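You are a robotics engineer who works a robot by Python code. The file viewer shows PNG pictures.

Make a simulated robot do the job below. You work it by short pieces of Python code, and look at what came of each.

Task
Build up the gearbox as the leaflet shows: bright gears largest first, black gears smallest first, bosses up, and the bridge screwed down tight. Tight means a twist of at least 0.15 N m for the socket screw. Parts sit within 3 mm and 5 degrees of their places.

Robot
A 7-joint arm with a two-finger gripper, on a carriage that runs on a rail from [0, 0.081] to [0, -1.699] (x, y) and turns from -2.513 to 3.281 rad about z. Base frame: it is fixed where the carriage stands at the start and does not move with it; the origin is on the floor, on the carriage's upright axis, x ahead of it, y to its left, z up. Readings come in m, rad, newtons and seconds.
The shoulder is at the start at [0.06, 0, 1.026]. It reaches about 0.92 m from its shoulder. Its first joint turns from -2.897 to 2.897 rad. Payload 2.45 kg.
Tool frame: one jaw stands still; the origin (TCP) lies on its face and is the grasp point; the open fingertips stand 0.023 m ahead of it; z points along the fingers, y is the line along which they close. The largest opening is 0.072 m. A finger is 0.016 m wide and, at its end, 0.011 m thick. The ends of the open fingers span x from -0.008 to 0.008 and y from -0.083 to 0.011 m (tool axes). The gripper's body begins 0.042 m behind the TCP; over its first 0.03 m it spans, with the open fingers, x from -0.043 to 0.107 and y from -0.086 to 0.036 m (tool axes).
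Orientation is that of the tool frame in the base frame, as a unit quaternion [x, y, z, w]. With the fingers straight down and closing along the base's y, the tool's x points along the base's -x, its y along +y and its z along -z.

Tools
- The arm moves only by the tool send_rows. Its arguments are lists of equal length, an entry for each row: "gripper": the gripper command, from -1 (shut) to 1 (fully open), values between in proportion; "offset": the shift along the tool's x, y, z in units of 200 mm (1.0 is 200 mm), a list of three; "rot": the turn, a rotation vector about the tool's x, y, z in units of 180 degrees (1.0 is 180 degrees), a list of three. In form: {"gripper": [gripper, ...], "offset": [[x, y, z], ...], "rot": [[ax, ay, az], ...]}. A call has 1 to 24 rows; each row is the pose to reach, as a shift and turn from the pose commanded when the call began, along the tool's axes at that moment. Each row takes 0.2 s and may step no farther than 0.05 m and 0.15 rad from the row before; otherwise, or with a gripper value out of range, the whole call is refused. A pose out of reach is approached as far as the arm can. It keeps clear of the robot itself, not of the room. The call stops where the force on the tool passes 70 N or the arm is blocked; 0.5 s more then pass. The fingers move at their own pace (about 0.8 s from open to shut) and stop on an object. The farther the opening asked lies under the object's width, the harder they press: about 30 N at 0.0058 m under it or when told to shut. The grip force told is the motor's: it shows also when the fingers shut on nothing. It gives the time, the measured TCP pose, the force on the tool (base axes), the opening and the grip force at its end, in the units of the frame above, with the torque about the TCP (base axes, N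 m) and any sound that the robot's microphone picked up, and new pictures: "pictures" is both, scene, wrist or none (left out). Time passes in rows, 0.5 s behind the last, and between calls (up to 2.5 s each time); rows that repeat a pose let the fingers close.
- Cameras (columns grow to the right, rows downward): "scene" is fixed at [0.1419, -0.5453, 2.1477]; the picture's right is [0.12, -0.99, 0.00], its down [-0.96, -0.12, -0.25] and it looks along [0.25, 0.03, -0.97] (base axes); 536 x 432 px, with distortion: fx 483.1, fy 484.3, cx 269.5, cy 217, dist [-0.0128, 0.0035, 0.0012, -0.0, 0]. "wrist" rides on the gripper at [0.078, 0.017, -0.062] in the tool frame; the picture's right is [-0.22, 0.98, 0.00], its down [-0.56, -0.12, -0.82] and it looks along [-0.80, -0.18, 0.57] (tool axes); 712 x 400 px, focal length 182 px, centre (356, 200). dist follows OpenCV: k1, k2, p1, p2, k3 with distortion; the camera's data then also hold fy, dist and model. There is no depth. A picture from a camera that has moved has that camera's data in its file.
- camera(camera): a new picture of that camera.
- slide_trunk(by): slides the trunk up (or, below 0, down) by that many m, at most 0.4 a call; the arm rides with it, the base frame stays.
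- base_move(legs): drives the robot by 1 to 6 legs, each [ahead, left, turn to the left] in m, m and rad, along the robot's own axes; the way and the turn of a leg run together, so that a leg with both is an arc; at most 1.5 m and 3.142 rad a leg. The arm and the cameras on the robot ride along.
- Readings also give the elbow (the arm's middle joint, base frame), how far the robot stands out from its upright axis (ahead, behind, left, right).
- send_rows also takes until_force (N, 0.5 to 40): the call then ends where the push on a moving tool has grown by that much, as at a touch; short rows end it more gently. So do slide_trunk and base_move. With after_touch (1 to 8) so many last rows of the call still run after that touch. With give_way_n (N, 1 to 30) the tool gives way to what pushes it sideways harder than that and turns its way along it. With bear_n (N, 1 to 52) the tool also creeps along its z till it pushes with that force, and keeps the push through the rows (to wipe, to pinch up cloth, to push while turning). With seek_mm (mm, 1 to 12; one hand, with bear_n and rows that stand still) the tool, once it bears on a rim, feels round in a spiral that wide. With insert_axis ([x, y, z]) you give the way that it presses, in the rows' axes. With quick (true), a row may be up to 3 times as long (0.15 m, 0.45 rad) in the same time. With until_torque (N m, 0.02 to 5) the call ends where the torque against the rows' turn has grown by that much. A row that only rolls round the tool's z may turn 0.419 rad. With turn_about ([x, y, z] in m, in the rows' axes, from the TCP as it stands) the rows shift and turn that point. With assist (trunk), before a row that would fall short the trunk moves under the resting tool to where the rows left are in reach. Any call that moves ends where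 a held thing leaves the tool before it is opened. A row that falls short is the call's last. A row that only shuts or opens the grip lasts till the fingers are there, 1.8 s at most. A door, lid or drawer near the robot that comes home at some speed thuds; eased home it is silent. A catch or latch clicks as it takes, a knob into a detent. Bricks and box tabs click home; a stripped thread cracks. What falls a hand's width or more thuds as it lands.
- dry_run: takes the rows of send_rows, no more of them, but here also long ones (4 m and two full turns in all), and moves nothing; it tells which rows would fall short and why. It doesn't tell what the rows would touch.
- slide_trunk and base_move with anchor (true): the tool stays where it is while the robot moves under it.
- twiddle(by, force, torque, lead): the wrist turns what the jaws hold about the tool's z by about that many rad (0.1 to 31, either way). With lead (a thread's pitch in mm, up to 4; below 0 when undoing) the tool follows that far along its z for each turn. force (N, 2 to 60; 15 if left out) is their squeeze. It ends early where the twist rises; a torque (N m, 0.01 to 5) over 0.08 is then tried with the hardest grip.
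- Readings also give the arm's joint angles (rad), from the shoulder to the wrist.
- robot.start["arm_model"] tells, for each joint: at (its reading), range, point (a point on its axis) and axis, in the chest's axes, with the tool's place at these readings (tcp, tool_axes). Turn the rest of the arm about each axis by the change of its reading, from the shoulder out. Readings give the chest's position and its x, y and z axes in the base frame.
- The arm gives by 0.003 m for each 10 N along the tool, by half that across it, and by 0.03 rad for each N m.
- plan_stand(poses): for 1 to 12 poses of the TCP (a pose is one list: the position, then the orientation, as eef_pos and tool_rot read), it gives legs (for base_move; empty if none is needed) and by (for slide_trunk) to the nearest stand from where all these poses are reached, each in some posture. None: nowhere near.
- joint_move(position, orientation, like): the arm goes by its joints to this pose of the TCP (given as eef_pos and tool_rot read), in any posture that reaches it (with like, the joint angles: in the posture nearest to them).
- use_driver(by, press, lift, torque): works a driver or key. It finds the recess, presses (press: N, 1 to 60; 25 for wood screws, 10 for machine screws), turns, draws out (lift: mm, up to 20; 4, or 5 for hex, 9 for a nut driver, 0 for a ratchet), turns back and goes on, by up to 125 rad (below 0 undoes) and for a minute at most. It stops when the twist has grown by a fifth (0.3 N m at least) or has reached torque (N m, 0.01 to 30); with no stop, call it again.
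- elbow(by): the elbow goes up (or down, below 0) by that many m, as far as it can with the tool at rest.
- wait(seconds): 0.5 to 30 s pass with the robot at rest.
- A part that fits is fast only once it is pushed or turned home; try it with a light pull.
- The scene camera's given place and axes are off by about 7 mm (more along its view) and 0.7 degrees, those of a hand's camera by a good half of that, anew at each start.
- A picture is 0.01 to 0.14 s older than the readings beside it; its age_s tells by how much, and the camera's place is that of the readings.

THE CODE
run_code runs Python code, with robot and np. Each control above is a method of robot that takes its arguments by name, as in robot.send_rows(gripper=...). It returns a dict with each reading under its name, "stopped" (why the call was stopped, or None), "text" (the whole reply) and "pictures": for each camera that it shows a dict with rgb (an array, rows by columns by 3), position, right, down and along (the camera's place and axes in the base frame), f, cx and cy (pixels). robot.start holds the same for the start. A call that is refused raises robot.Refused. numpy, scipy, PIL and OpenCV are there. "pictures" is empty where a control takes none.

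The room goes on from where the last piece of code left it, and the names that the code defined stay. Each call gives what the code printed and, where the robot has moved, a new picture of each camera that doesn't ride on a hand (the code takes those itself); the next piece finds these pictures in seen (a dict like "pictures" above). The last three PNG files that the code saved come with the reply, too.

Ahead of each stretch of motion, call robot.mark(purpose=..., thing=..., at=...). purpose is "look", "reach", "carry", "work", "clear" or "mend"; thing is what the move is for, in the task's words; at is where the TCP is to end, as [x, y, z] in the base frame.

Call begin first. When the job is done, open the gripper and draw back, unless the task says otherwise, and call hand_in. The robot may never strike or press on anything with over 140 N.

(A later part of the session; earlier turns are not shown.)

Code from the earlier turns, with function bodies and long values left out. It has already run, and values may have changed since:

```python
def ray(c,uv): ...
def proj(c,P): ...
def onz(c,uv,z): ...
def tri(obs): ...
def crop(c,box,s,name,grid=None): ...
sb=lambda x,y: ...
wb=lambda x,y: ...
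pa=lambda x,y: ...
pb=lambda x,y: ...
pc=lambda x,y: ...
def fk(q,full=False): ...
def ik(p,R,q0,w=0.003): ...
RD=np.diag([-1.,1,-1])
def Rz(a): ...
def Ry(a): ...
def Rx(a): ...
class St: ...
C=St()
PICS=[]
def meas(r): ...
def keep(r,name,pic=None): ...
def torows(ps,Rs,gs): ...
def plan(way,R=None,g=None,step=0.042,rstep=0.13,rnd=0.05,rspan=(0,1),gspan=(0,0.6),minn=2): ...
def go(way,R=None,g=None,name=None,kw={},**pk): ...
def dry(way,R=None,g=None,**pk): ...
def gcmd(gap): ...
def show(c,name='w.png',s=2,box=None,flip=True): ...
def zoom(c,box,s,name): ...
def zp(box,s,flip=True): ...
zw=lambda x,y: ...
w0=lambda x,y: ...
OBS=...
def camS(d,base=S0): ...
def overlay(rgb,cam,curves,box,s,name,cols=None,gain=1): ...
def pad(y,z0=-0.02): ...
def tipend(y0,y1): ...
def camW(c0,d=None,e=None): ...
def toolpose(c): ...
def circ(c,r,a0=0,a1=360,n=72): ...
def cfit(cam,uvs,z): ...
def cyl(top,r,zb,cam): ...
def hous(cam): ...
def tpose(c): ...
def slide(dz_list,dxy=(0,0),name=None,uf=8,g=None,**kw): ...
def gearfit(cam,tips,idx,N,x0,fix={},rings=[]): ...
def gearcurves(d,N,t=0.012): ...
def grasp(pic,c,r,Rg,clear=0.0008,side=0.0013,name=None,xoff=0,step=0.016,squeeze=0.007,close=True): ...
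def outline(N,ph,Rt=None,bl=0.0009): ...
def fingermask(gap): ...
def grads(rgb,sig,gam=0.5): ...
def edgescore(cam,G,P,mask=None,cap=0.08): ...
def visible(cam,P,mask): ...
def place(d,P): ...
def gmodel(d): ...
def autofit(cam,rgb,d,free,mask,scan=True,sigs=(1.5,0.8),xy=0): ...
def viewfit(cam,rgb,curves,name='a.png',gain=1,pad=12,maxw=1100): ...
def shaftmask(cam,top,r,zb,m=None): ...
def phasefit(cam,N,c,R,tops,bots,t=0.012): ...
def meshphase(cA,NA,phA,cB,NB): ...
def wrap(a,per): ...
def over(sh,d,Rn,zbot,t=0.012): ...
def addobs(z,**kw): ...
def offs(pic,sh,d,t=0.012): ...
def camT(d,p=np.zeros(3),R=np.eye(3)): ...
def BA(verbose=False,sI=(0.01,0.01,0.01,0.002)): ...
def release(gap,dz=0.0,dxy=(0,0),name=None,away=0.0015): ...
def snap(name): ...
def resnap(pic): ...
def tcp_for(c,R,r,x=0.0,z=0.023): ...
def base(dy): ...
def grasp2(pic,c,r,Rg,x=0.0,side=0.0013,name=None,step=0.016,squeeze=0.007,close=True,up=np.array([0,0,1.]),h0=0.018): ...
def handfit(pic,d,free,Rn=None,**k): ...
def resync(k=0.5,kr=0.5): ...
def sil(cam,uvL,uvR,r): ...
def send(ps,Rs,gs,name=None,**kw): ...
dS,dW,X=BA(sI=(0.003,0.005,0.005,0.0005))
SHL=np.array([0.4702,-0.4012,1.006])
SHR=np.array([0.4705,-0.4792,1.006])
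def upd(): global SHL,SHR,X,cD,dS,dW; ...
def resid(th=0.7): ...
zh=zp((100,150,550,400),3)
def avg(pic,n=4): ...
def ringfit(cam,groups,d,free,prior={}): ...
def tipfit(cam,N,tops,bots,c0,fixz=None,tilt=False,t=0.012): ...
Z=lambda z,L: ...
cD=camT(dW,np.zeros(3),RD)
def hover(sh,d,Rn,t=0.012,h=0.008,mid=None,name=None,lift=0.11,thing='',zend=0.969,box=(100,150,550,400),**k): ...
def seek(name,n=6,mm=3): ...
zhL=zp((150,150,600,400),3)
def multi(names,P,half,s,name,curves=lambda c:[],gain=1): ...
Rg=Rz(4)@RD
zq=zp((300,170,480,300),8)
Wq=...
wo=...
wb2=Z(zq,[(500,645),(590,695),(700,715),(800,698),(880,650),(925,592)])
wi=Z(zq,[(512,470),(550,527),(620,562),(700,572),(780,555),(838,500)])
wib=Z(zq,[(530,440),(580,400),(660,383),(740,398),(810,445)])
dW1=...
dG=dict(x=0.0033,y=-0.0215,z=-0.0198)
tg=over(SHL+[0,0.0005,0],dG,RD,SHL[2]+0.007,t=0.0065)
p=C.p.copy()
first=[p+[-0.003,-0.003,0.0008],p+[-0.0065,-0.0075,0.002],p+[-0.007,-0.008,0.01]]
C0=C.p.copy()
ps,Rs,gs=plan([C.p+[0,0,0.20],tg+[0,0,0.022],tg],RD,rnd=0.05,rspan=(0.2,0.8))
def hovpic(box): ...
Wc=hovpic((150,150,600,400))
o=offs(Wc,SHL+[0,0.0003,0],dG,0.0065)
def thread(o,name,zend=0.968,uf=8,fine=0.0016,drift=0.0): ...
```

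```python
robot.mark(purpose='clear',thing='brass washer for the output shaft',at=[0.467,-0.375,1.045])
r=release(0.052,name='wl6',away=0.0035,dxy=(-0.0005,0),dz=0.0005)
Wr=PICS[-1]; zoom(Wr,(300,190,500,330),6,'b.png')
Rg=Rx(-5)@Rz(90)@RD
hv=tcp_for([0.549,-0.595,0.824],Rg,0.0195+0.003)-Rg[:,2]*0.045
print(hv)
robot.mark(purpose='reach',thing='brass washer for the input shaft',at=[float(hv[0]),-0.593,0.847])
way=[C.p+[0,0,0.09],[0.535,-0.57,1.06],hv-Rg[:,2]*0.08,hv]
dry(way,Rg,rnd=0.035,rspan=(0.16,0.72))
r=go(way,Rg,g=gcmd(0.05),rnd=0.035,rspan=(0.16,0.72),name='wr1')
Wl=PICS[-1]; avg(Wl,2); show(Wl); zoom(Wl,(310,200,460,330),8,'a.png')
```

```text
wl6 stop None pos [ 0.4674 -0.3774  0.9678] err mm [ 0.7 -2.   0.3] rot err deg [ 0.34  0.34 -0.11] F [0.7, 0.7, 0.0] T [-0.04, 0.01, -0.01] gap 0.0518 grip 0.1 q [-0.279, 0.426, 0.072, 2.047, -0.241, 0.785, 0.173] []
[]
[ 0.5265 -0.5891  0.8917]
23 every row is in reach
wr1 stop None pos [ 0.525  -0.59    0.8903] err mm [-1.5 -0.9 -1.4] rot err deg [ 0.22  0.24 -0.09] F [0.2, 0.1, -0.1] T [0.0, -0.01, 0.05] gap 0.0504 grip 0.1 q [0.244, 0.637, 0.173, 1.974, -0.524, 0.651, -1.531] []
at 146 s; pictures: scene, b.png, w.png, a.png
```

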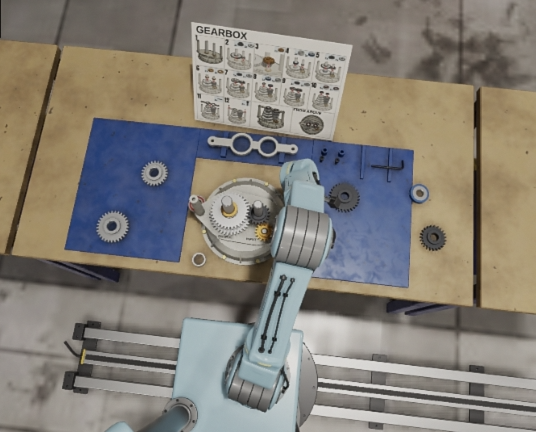

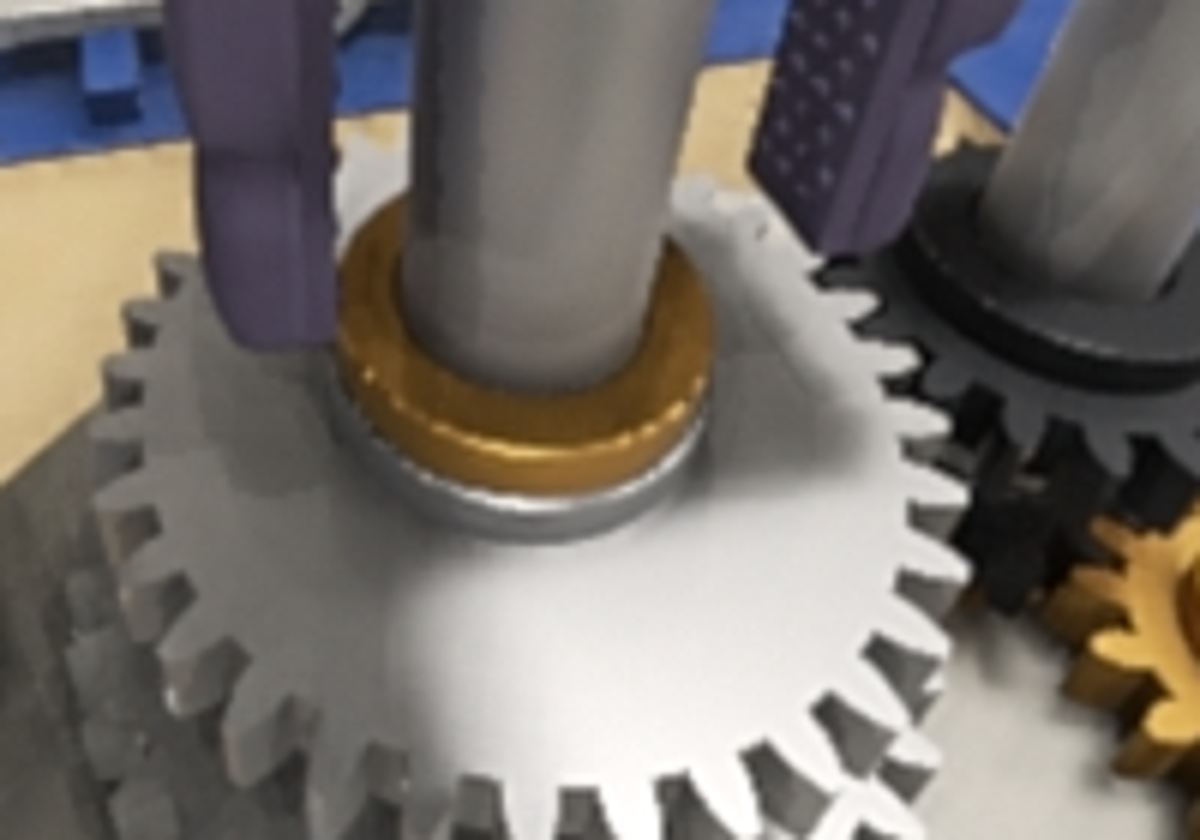

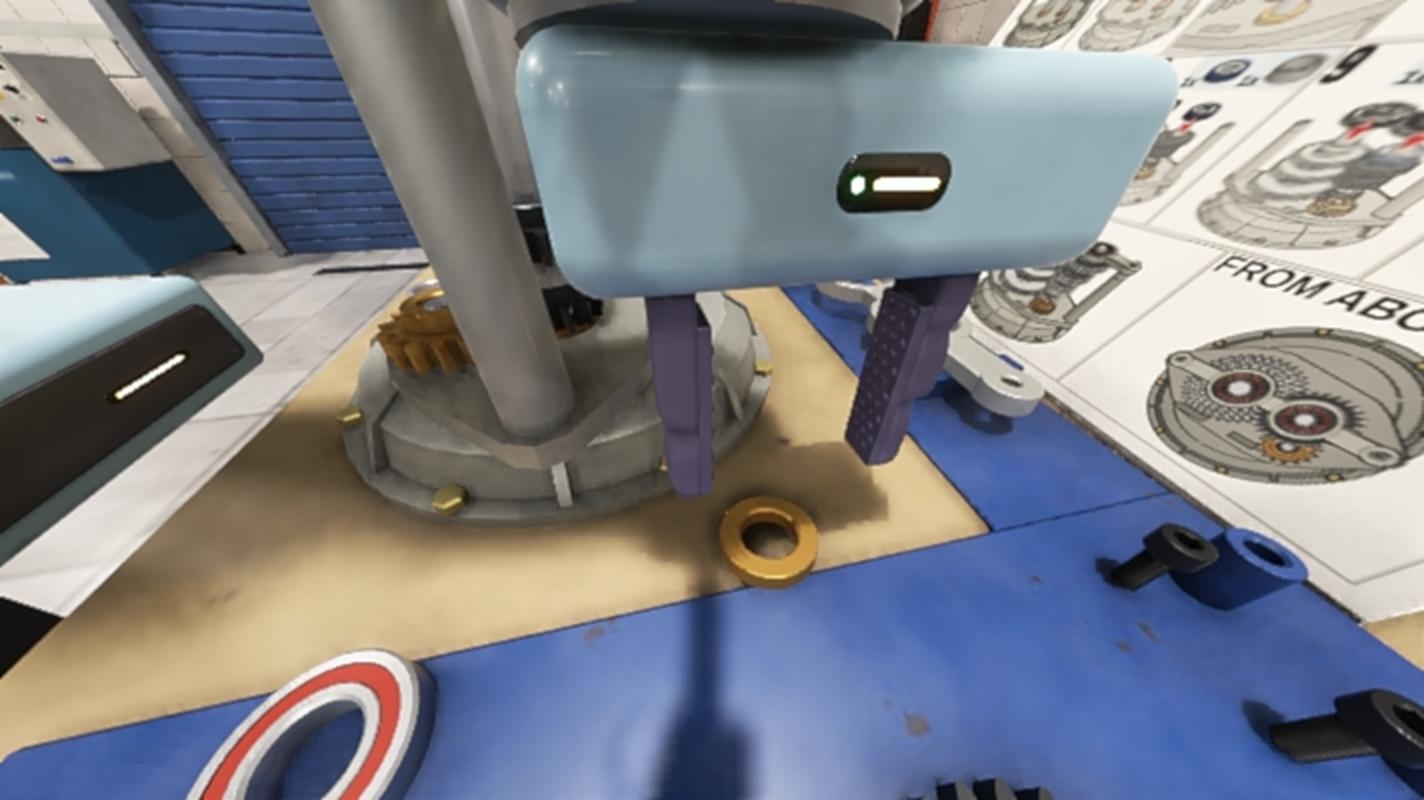

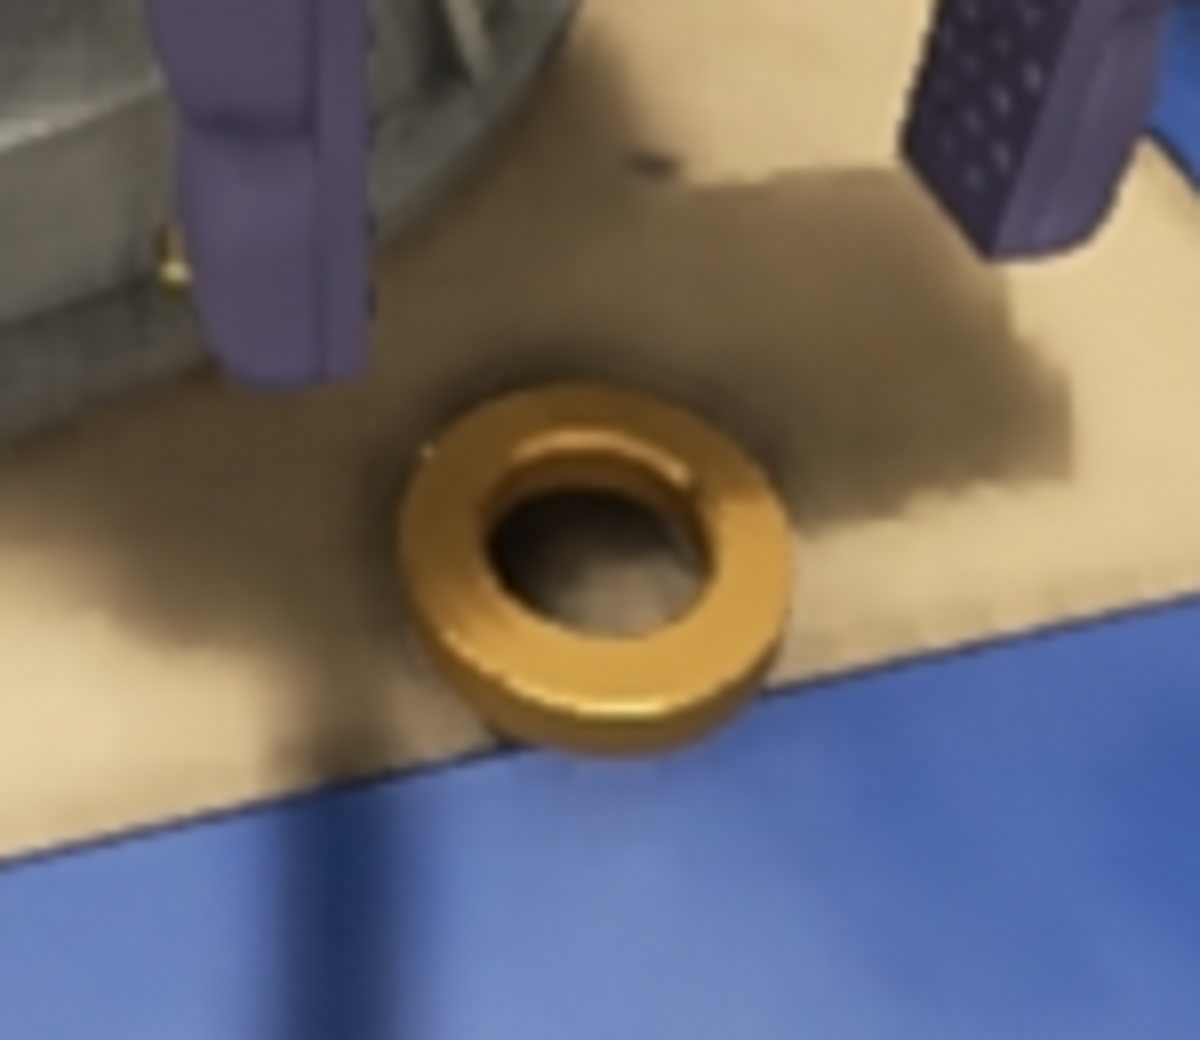

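```python
zl=zp((310,200,460,330),8)
OBS['brassR']=[o for o in OBS['brassR'] if o[0]=='S']
OBS['matR_in']=[('S',pb(97,318)),([p['name'] for p in PICS].index('wl1'),zw(1163,496))]
addobs(zw,bolt4=(450,495),brR=(1011,381),scr1=(1188,541),bolt3=(349,415),matR_in=(991,532)); addobs(zl,brassR=(597,538))
upd(); resid(0.9); cw=camW(Wl); print({k:X[k] for k in['brL','brR','brassR','scr1','scr2','matR_in','bolt4']},Wl['e'])
wo=Z(zl,[(400,545),(425,460),(490,405),(580,381),(670,395),(750,455),(795,550),(780,630),(715,690),(620,716),(530,698),(445,635)])
wb2=Z(zl,[(470,705),(540,748),(620,760),(700,740),(760,690)])
wi=Z(zl,[(483,545),(510,600),(560,630),(620,638),(680,615),(714,565)])
wib=Z(zl,[(495,525),(540,497),(590,490),(650,505),(695,545)])
dW2=ringfit(cw,[('r',0,wo),('r','h',wb2),('ri',0,wi),('ri2','h',wib)],dict(x=.549,y=-.595,z=.83,ax=-0.1,ay=0,h=-.0065,ri=.011,ri2=.011,r=.019),['x','y','z','ax','ay','h','ri','ri2','r'],dict(z=(0.8295,0.0003)))
```

```text
scene [-0.0006 -0.0056  0.0125  0.0037  0.0034 -0.0114] -0.00016639326453427882 wrist [ 0.0011 -0.0009 -0.0008 -0.005   0.001  -0.0095 -0.0005  0.0007 -0.0025 -0.0001  0.0009] [0.0005 0.0004 0.0006 0.0013 0.002  0.0011 0.0018 0.0029 0.0038 0.0004] rms 0.73612441270066 cost 119.01010499080627
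{'shR': array([ 0.4701, -0.4793,  1.0063]), 'shL': array([ 0.4689, -0.4007,  1.007 ]), 'postL': array([ 0.4698, -0.3147,  0.9909]), 'postR': array([ 0.4698, -0.5516,  0.9904])} [ 0.4695 -0.401   1.0066] [ 0.4695 -0.479   1.0066]
matL_in [ 0.6433 -0.2697  0.8234] [(33, [1.2, 0.4])]
K4 [ 0.5684 -0.7127  0.844 ] [(5, [-0.5, -1.0])]
pin [ 0.4302 -0.4984  0.8911] [(31, [-0.2, -1.1])]
bolt3 [ 0.3566 -0.4864  0.8322] [(57, [-0.2, 1.5])]
{'brL': array([ 0.6881, -0.3158,  0.853 ]), 'brR': array([ 0.6912, -0.5517,  0.8508]), 'brassR': array([ 0.5495, -0.5944,  0.8273]), 'scr1': array([ 0.6717, -0.6376,  0.8534]), 'scr2': array([ 0.6692, -0.6817,  0.8549]), 'matR_in': array([ 0.6432, -0.6095,  0.8214]), 'bolt4': array([ 0.4232, -0.5524,  0.8315])} [-0.     -0.0003  0.0006  0.0002  0.0002 -0.001 ]
{'x': 0.549, 'y': -0.5947, 'z': 0.8295, 'ax': -0.1296, 'ay': -0.0444, 'h': -0.0073, 'ri': 0.0115, 'ri2': 0.0109, 'r': 0.0188} sd [0.0001 0.0002 0.0003 0.0164 0.0146 0.0004 0.0001 0.0003 0.0001] rms px 0.26
at 146 s; pictures: none, as the robot has not moved
```

```python
Wl=PICS[-1]; cw=camW(Wl); show(Wl)
z=viewfit(cw,Wl['rgb'],[place(dW2,circ([0,0,0],dW2['r'])),place(dW2,circ([0,0,0],dW2['ri'])),place(dW2,circ([0,0,dW2['h']],dW2['r']))],'a.png')
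print(cD)
print(X)
```

```text
a.png (348, 235, 420, 306) 10
{'position': array([-0.0791,  0.0161,  0.0628]), 'right': array([0.2107, 0.9775, 0.004 ]), 'down': array([ 0.5635, -0.1248,  0.8166]), 'along': array([ 0.7988, -0.1698, -0.5771]), 'f': np.float64(181.51397144739363), 'cx': np.float64(356.06780867543273), 'cy': np.float64(199.7521949673395), 'dist': array([-0.0001,  0.    ,  0.    ,  0.    ,  0.    ])}
{'matL_nl': array([0.3318, 0.0596, 0.8213]), 'matL_nr': array([ 0.3323, -0.2688,  0.8217]), 'matR_nl': array([ 0.3316, -0.6104,  0.8227]), 'matR_nr': array([ 0.332 , -0.9086,  0.8214]), 'matR_fr': array([ 0.7376, -0.9082,  0.8226]), 'matL_in': array([ 0.6433, -0.2697,  0.8234]), 'pinion': array([ 0.3364, -0.6774,  0.8421]), 'redR': array([ 0.417 , -0.631 ,  0.8345]), 'steelR': array([ 0.3755, -0.9624,  0.8317]), 'K4': array([ 0.5684, -0.7127,  0.844 ]), 'postL': array([ 0.4698, -0.3147,  0.9909]), 'postR': array([ 0.4698, -0.5516,  0.9904]), 'shL': array([ 0.4689, -0.4007,  1.007 ]), 'shR': array([ 0.4701, -0.4793,  1.0063]), 'pin': array([ 0.4302, -0.4984,  0.8911]), 'bolt2': array([ 0.3578, -0.3923,  0.8308]), 'bolt3': array([ 0.3566, -0.4864,  0.8322]), 'bolt4': array([ 0.4232, -0.5524,  0.8315]), 'lab1': array([ 0.4035, -0.3692,  0.8681]), 'lab2': array([ 0.4118, -0.4147,  0.8693]), 'lab3': array([ 0.4043, -0.4482,  0.8687]), 'lab4': array([ 0.4133, -0.4808,  0.8692]), 'K2': array([ 0.3475, -0.7624,  0.8427]), 'brL': array([ 0.6881, -0.3158,  0.853 ]), 'brassL': array([ 0.6572, -0.4319,  0.8291]), 'blueR': array([ 0.604 , -0.9281,  0.8333]), 'brassR': array([ 0.5495, -0.5944,  0.8273]), 'B4': array([ 0.5787, -0.1584,  0.8431]), 'blueL': array([ 0.5925, -0.0164,  0.8361]), 'brR': array([ 0.6912, -0.5517,  0.8508]), 'redL': array([ 0.5005, -0.2946,  0.8358]), 'B3':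 array([ 0.4085, -0.0672,  0.8432]), 'steelL': array([ 0.3428, -0.3238,  0.832 ]), 'scr1': array([ 0.6717, -0.6376,  0.8534]), 'scr2': array([ 0.6692, -0.6817,  0.8549]), 'matR_in': array([ 0.6432, -0.6095,  0.8214])}
at 146 s; pictures: w.png, a.png
```

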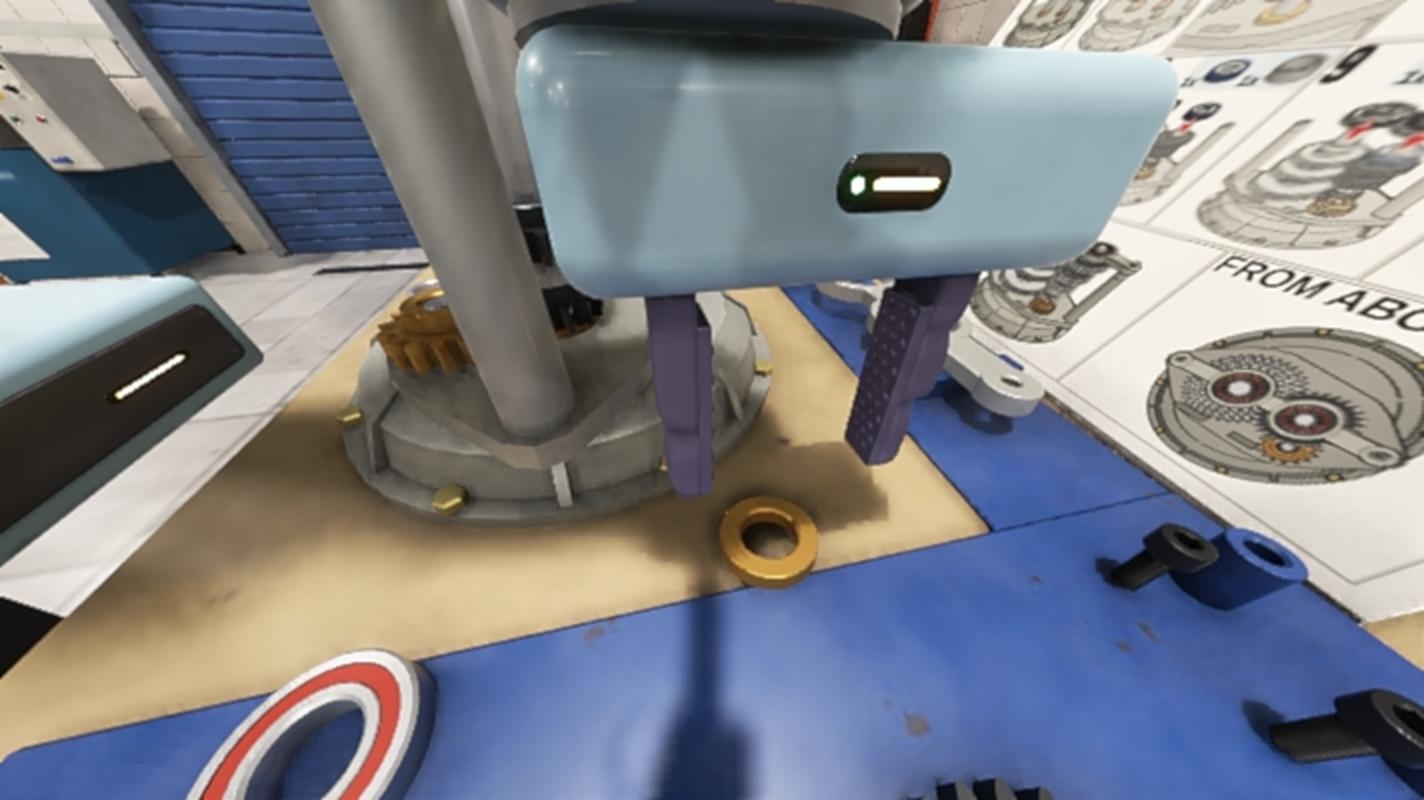

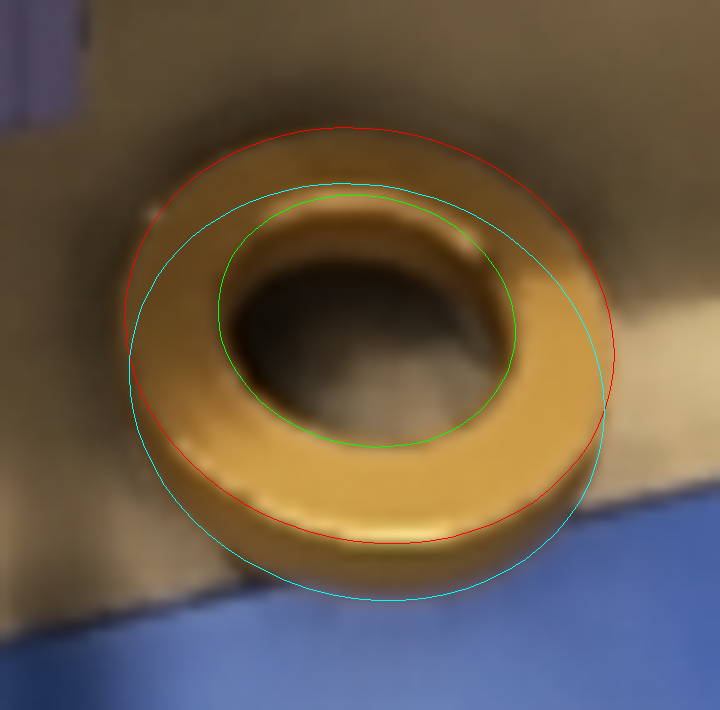

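```python
Rg=Rx(-6.5)@Rz(90)@RD
nrm=Rx(-6.5)@np.array([0,0,1.])
c=np.array([dW2['x'],dW2['y'],dW2['z']])-nrm*0.0051
print(c)
robot.mark(purpose='reach',thing='small brass washer',at=[float(v) for v in tcp_for(c,Rg,0.019)])
r=grasp2(Wl,c,0.0190,Rg,name='wr2',side=0.0015)
W=PICS[-1]; show(W)
```

```text
[ 0.549  -0.5953  0.8244]
wr2 stop None pos [ 0.5302 -0.5916  0.8476] err mm [-0.2  0.3  0. ] rot err deg [0.34 0.   0.  ] F [-0.5, 0.9, 0.2] T [-0.01, 0.0, 0.03] gap 0.0361 grip 26.9 q [0.195, 0.728, 0.113, 1.97, -0.552, 0.545, -1.442] []
at 149 s; pictures: scene, w.png
```

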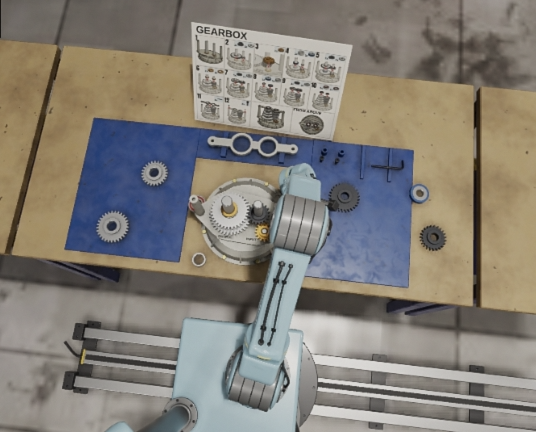

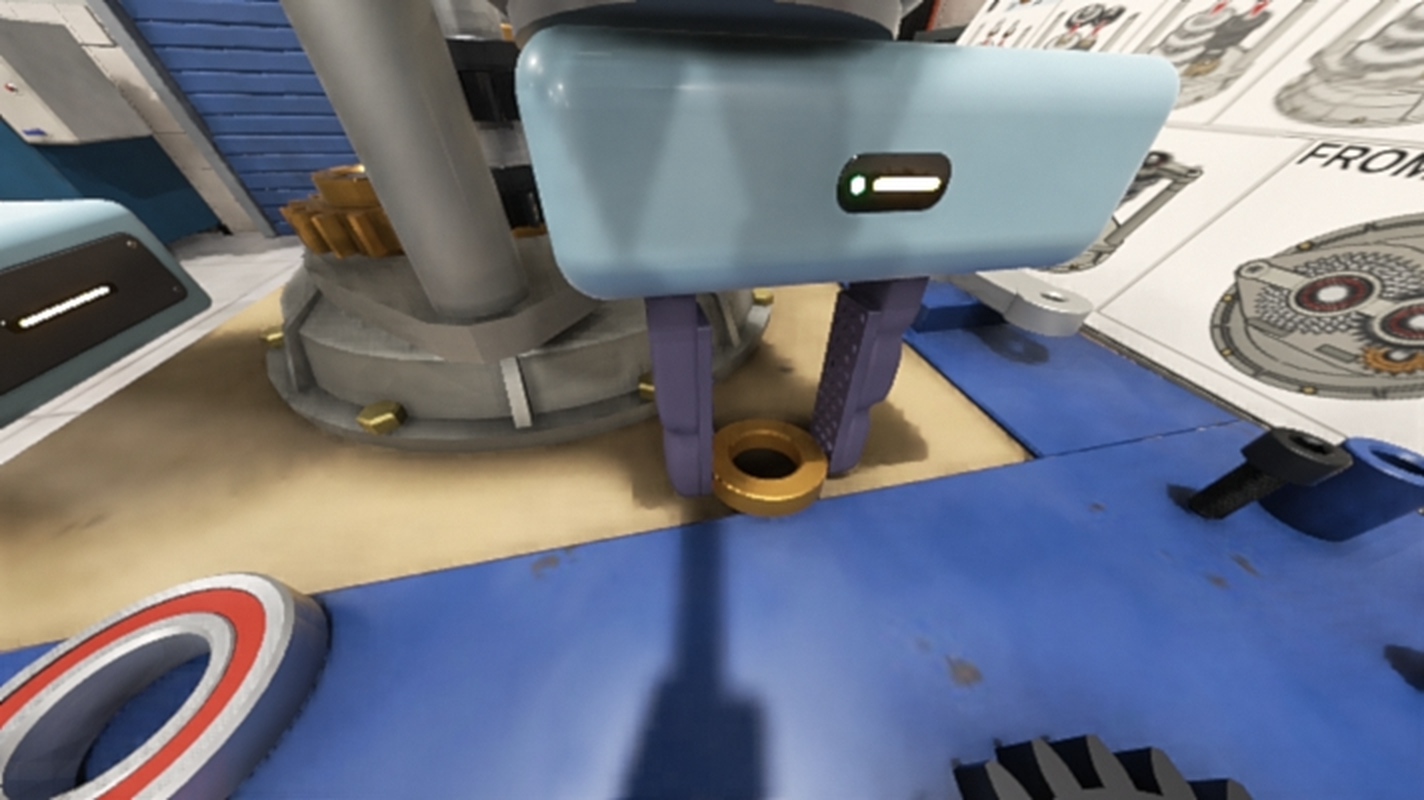

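```python
avg(W,3)
d0=dict(x=0.0,y=-0.018,z=-0.0175,ax=0,ay=0,h=-0.0065,ri=0.0115,r=0.019)
z=viewfit(cD,W['rgb'],[place(d0,circ([0,0,0],d0['r'])),place(d0,circ([0,0,0],d0['ri'])),place(d0,circ([0,0,d0['h']],d0['r']))],'a.png')
zoom(W,(345,200,425,270),12,'b.png')
```

```text
a.png (339, 195, 424, 269) 10
at 149 s; pictures: a.png, b.png
```

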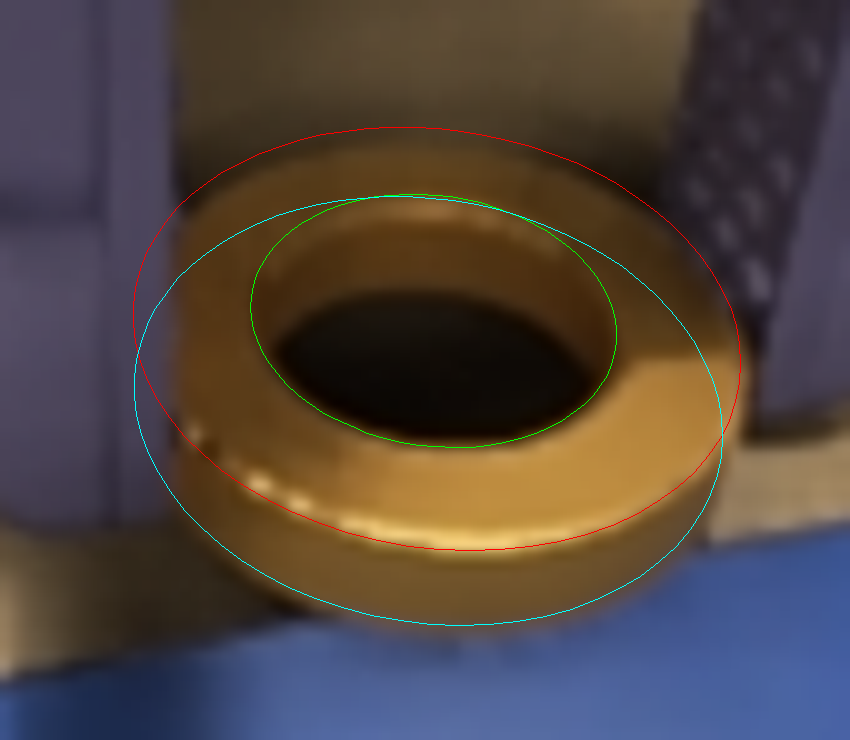

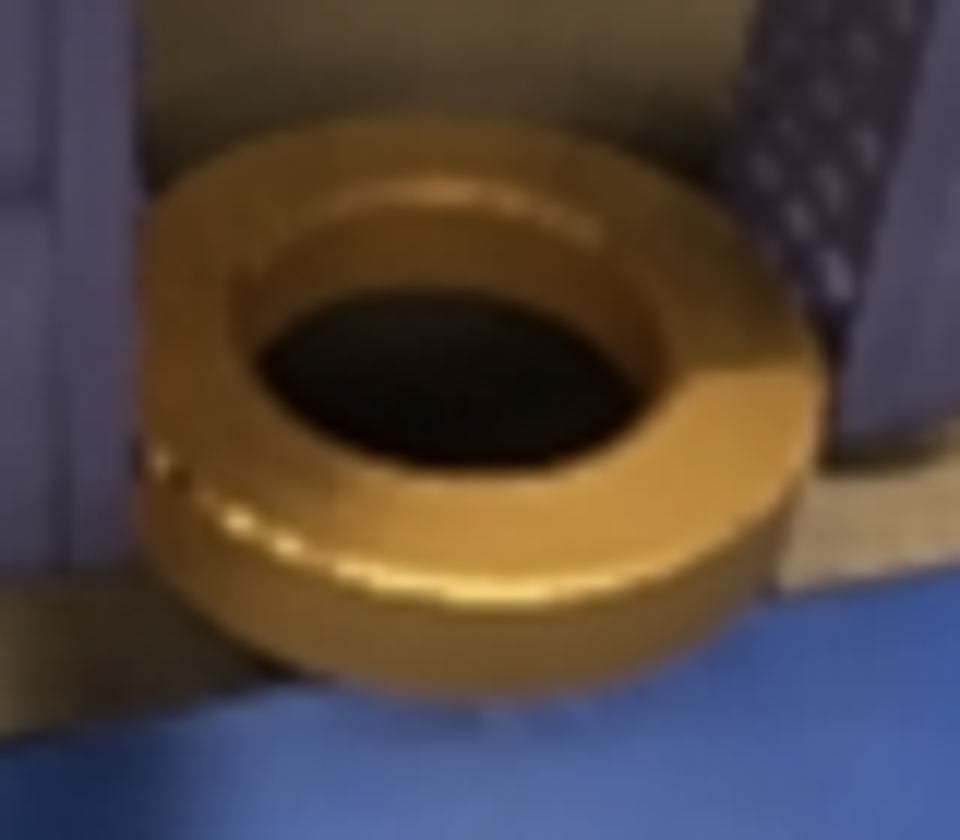

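```python
dh=dict(x=-0.0002,y=-0.0186,z=-0.018,ax=0,ay=0,h=-0.0068,ri=0.0115,r=0.019)
W=hover(SHR,dh,RD,t=0.0068,h=0.008,name='wr3',lift=0.21,thing='small brass washer',rspan=(0.33,0.97))
zoom(W,(335,190,435,290),10,'b.png')
```

```text
wr3 stop None pos [ 0.47   -0.4607  1.039 ] err mm [ 0.3 -0.3 -0.4] rot err deg [0.11 0.34 0.  ] F [-0.2, 0.7, -0.5] T [0.01, 0.0, -0.03] gap 0.0362 grip 29.1 q [-0.124, 0.274, 0.024, 2.016, -0.274, 1.004, -0.11] []
at 153 s; pictures: scene, a.png, b.png
```

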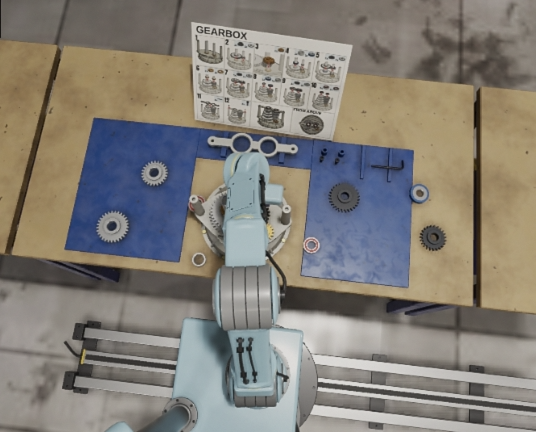

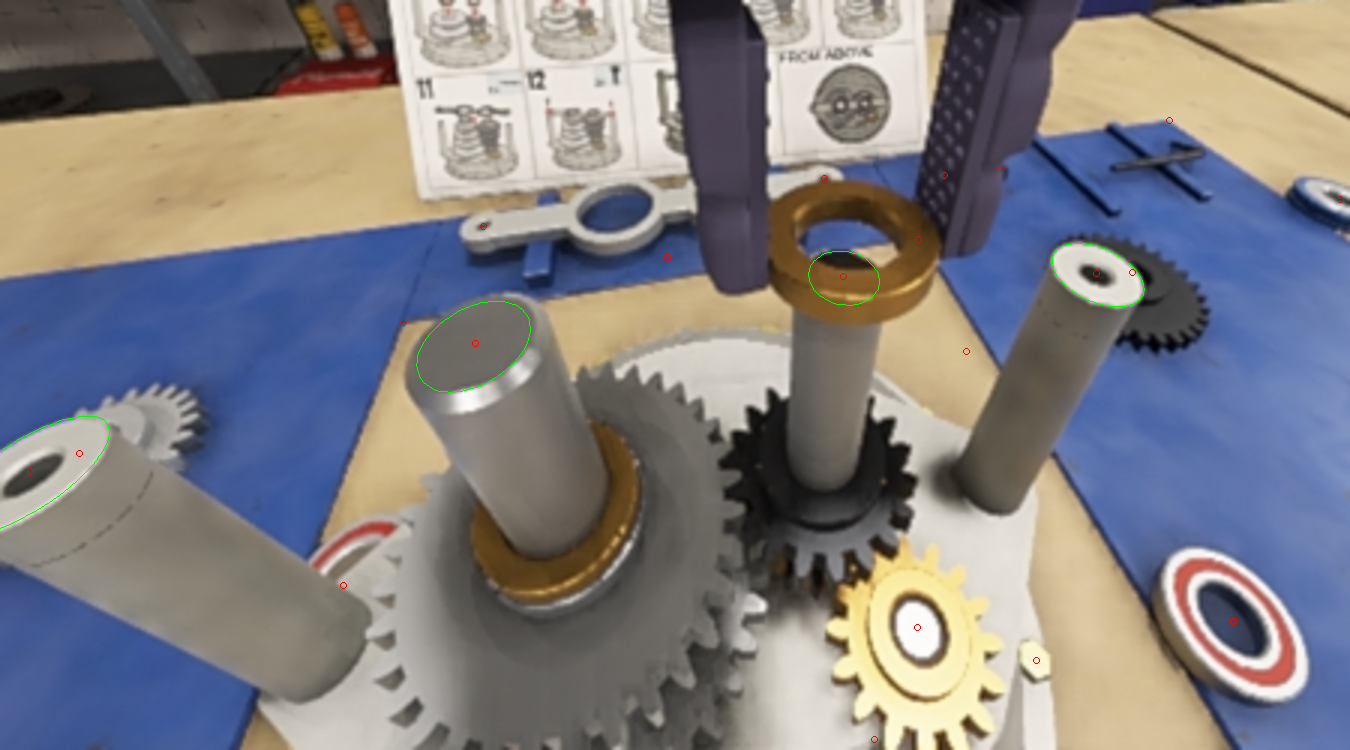

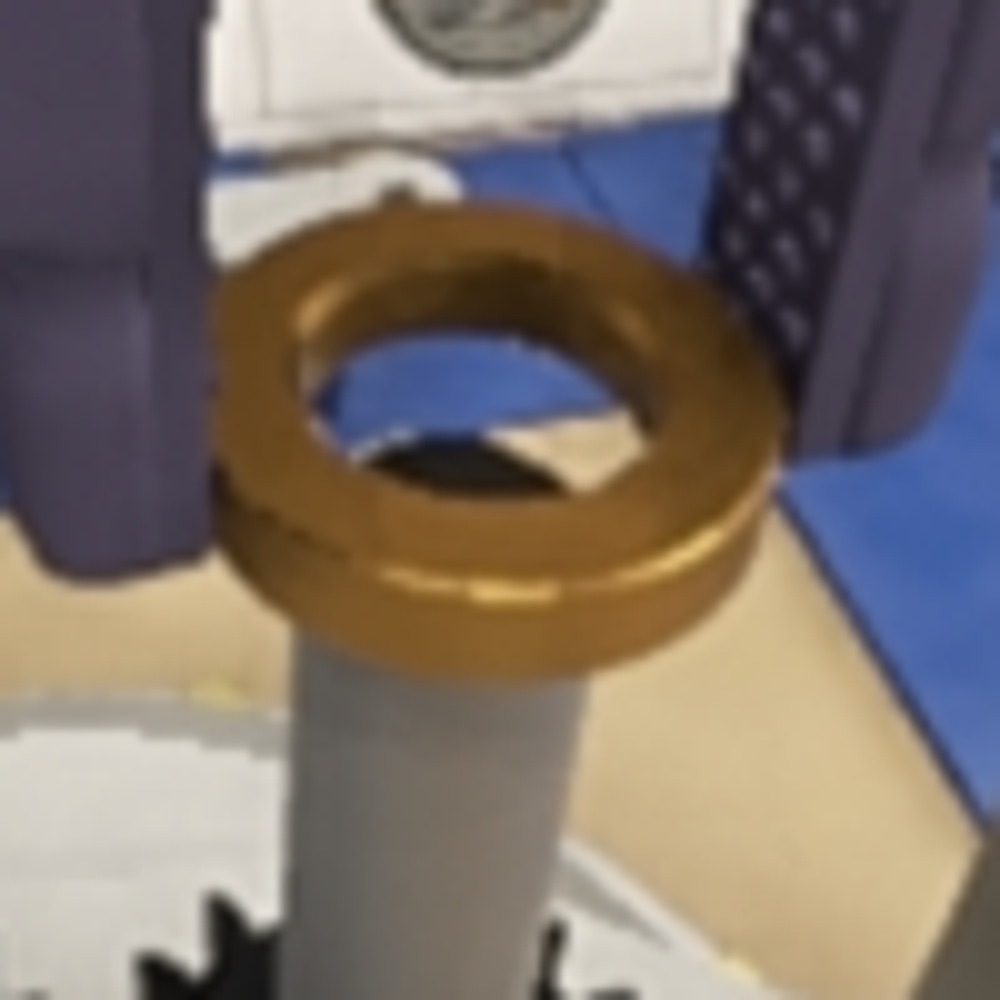

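```python
zb=zp((335,190,435,290),10)
top=Z(zb,[(250,262),(300,232),(380,208),(470,200),(560,211),(640,240),(700,277),(760,345)])
bot=Z(zb,[(225,560),(290,622),(380,665),(480,683),(580,673),(660,645),(725,595),(755,545)])
itop=Z(zb,[(312,425),(350,463),(420,492),(500,502),(570,496),(630,468)])
ibot=Z(zb,[(335,375),(380,347),(450,332),(520,338),(580,365),(625,405)])
d1=ringfit(cD,[('r',0,top),('r','h',bot),('ri',0,itop),('ri','h',ibot)],dh,['x','y','z','ax','ay','h','ri','r'],prior=dict(r=(0.0187,0.0003),y=(-0.0186,0.0004),ay=(0,0.03),ax=(0,0.02)))
viewfit(cD,W['rgb'],[place(d1,circ([0,0,0],d1['r'])),place(d1,circ([0,0,0],d1['ri'])),place(d1,circ([0,0,d1['h']],d1['r'])),place(d1,circ([0,0,d1['h']],d1['ri']))],'b.png')
addobs(zh,postL=(32,475),postR=(1096,274),shL=(475,346),pin=(918,629),redR=(1231,623),bolt4=(1036,661),brL=(484,226),matL_in=(403,323))
upd(); o=offs(W,SHR,d1,t=-d1['h'])
```

```text
{'x': 0.0003, 'y': -0.0186, 'z': -0.0191, 'ax': -0.0222, 'ay': 0.0356, 'h': -0.0067, 'ri': 0.0116, 'r': 0.0187} sd [0.0008 0.0003 0.0008 0.0098 0.0121 0.0005 0.0003 0.0002] rms px 0.21
b.png (341, 197, 424, 269) 10
scene [-0.0007 -0.0056  0.0124  0.0037  0.0033 -0.0113] -0.00016731741045639844 wrist [ 0.0012 -0.0009 -0.0008 -0.005   0.0011 -0.0095 -0.0004  0.0006 -0.0025 -0.0001  0.0009] [0.0005 0.0004 0.0006 0.0013 0.002  0.0011 0.0018 0.0029 0.0038 0.0004] rms 0.7306355657819988 cost 122.0573517822308
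{'shR': array([ 0.4701, -0.4793,  1.0063]), 'shL': array([ 0.4689, -0.4006,  1.0069]), 'postL': array([ 0.4697, -0.3147,  0.9908]), 'postR': array([ 0.4698, -0.5516,  0.9904])} [ 0.4694 -0.4009  1.0066] [ 0.4695 -0.4789  1.0066]
part underside [ 0.4703 -0.4792  1.0142] shaft [ 0.4695 -0.4789  1.0066] shift mm [-0.9  0.3 -7.6] e [ 0.0002 -0.0001  0.0006  0.0002  0.0004 -0.0002]
at 153 s; pictures: b.png
```

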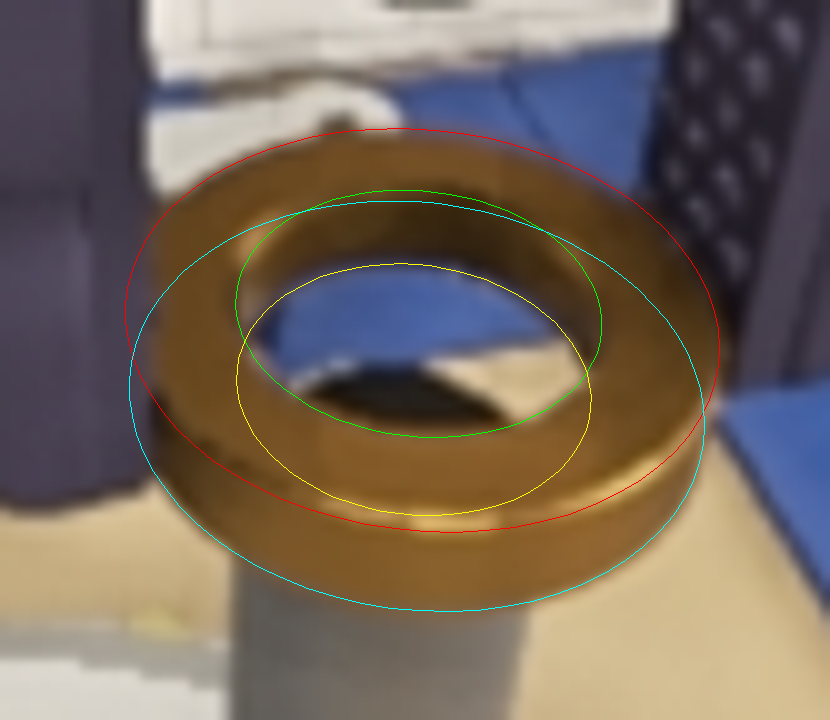

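```python
o=np.array([-0.0007,0.0006,-0.0078])
r=thread(o,'wr4',zend=0.967,uf=7)
W=PICS[-1]; show(W)
```

```text
wr4 stop stopped in row 8: the force on the tool changed by as much as was asked; the commanded pose now lies on the row's line, as far along as the tool got pos [ 0.4695 -0.4613  1.0301] err mm [ 0.5 -1.5 63.1] rot err deg [-0.11  0.    0.11] F [1.8, 0.5, 0.1] T [0.03, -0.08, -0.02] gap 0.0362 grip 28.7 q [-0.126, 0.284, 0.024, 2.039, -0.264, 0.956, -0.094] ["stopped in row 8: the force on the tool changed by as much as was asked; the commanded pose now lies on the row's line, as far along as the tool got"]
at 155 s; pictures: scene, w.png
```

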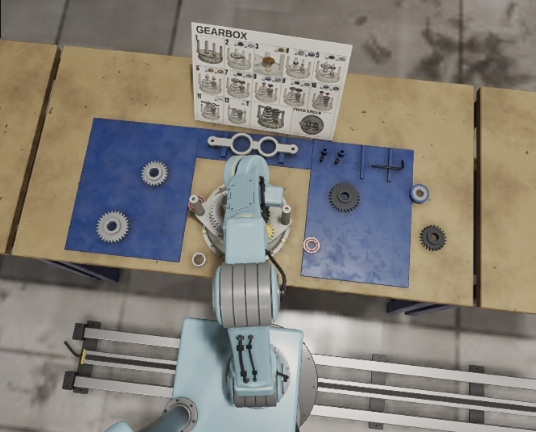

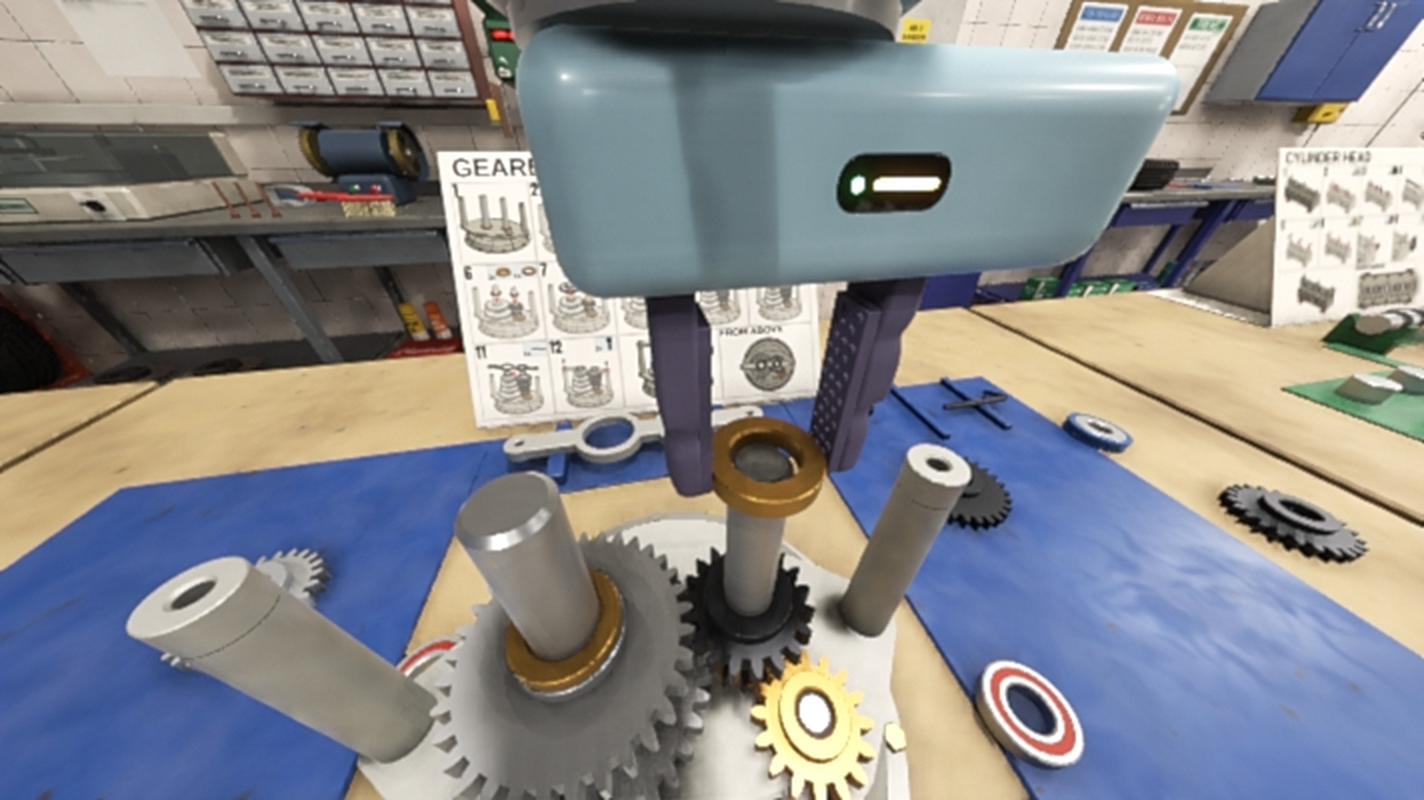

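```python
avg(W,3); cw=camW(W)
zoom(W,(335,190,435,290),10,'b.png')
overlay(W['rgb'],cw,[X[k][None] for k in X]+[circ(X['postL'],.011),circ(X['postR'],.011),circ(X['shL'],.0105),circ(X['shR'],.008)],(100,150,550,400),3,'a.png',cols=['red']*len(X)+['lime']*4)
print(C.p, meas(C.last)[0], tpose(W)[0])
```

```text
[ 0.469  -0.4598  1.0301] [ 0.4695 -0.4613  1.0301] [ 0.4693 -0.4606  1.0298]
at 155 s; pictures: b.png, a.png
```

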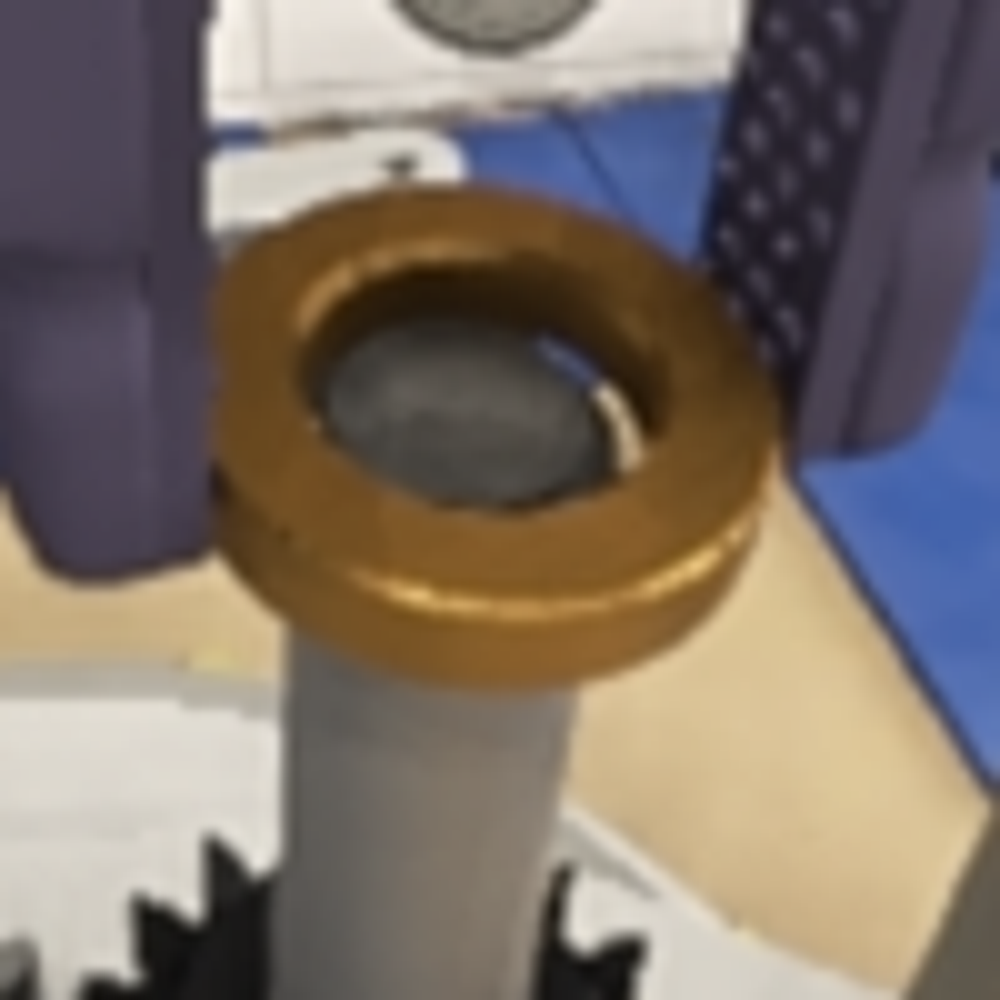

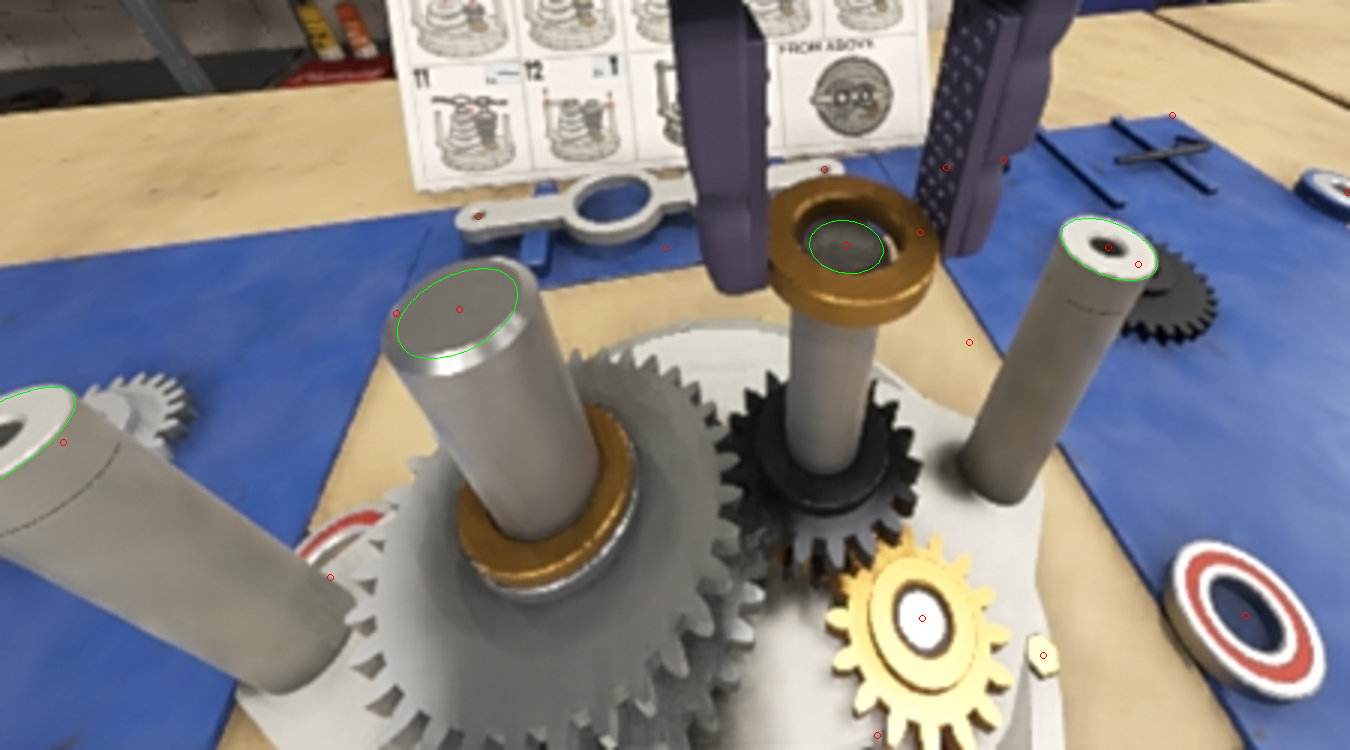

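```python
D=C.p[2]-0.967
r=slide([0.0,0.001,0.0025,0.004,0.006,0.010,0.018,0.03,0.042,0.054,D],dxy=(0.0007,0.0012),name='wr5',uf=7)
W=PICS[-1]; show(W)
```

```text
wr5 stop None pos [ 0.4698 -0.4612  0.9657] err mm [ 0.1 -2.6 -1.3] rot err deg [-0.23 -0.11  0.23] F [2.4, -3.1, -0.8] T [-0.06, 0.0, 0.05] gap 0.0362 grip 28.5 q [-0.133, 0.391, 0.021, 2.11, -0.213, 0.742, -0.023] []
at 159 s; pictures: scene, w.png
```

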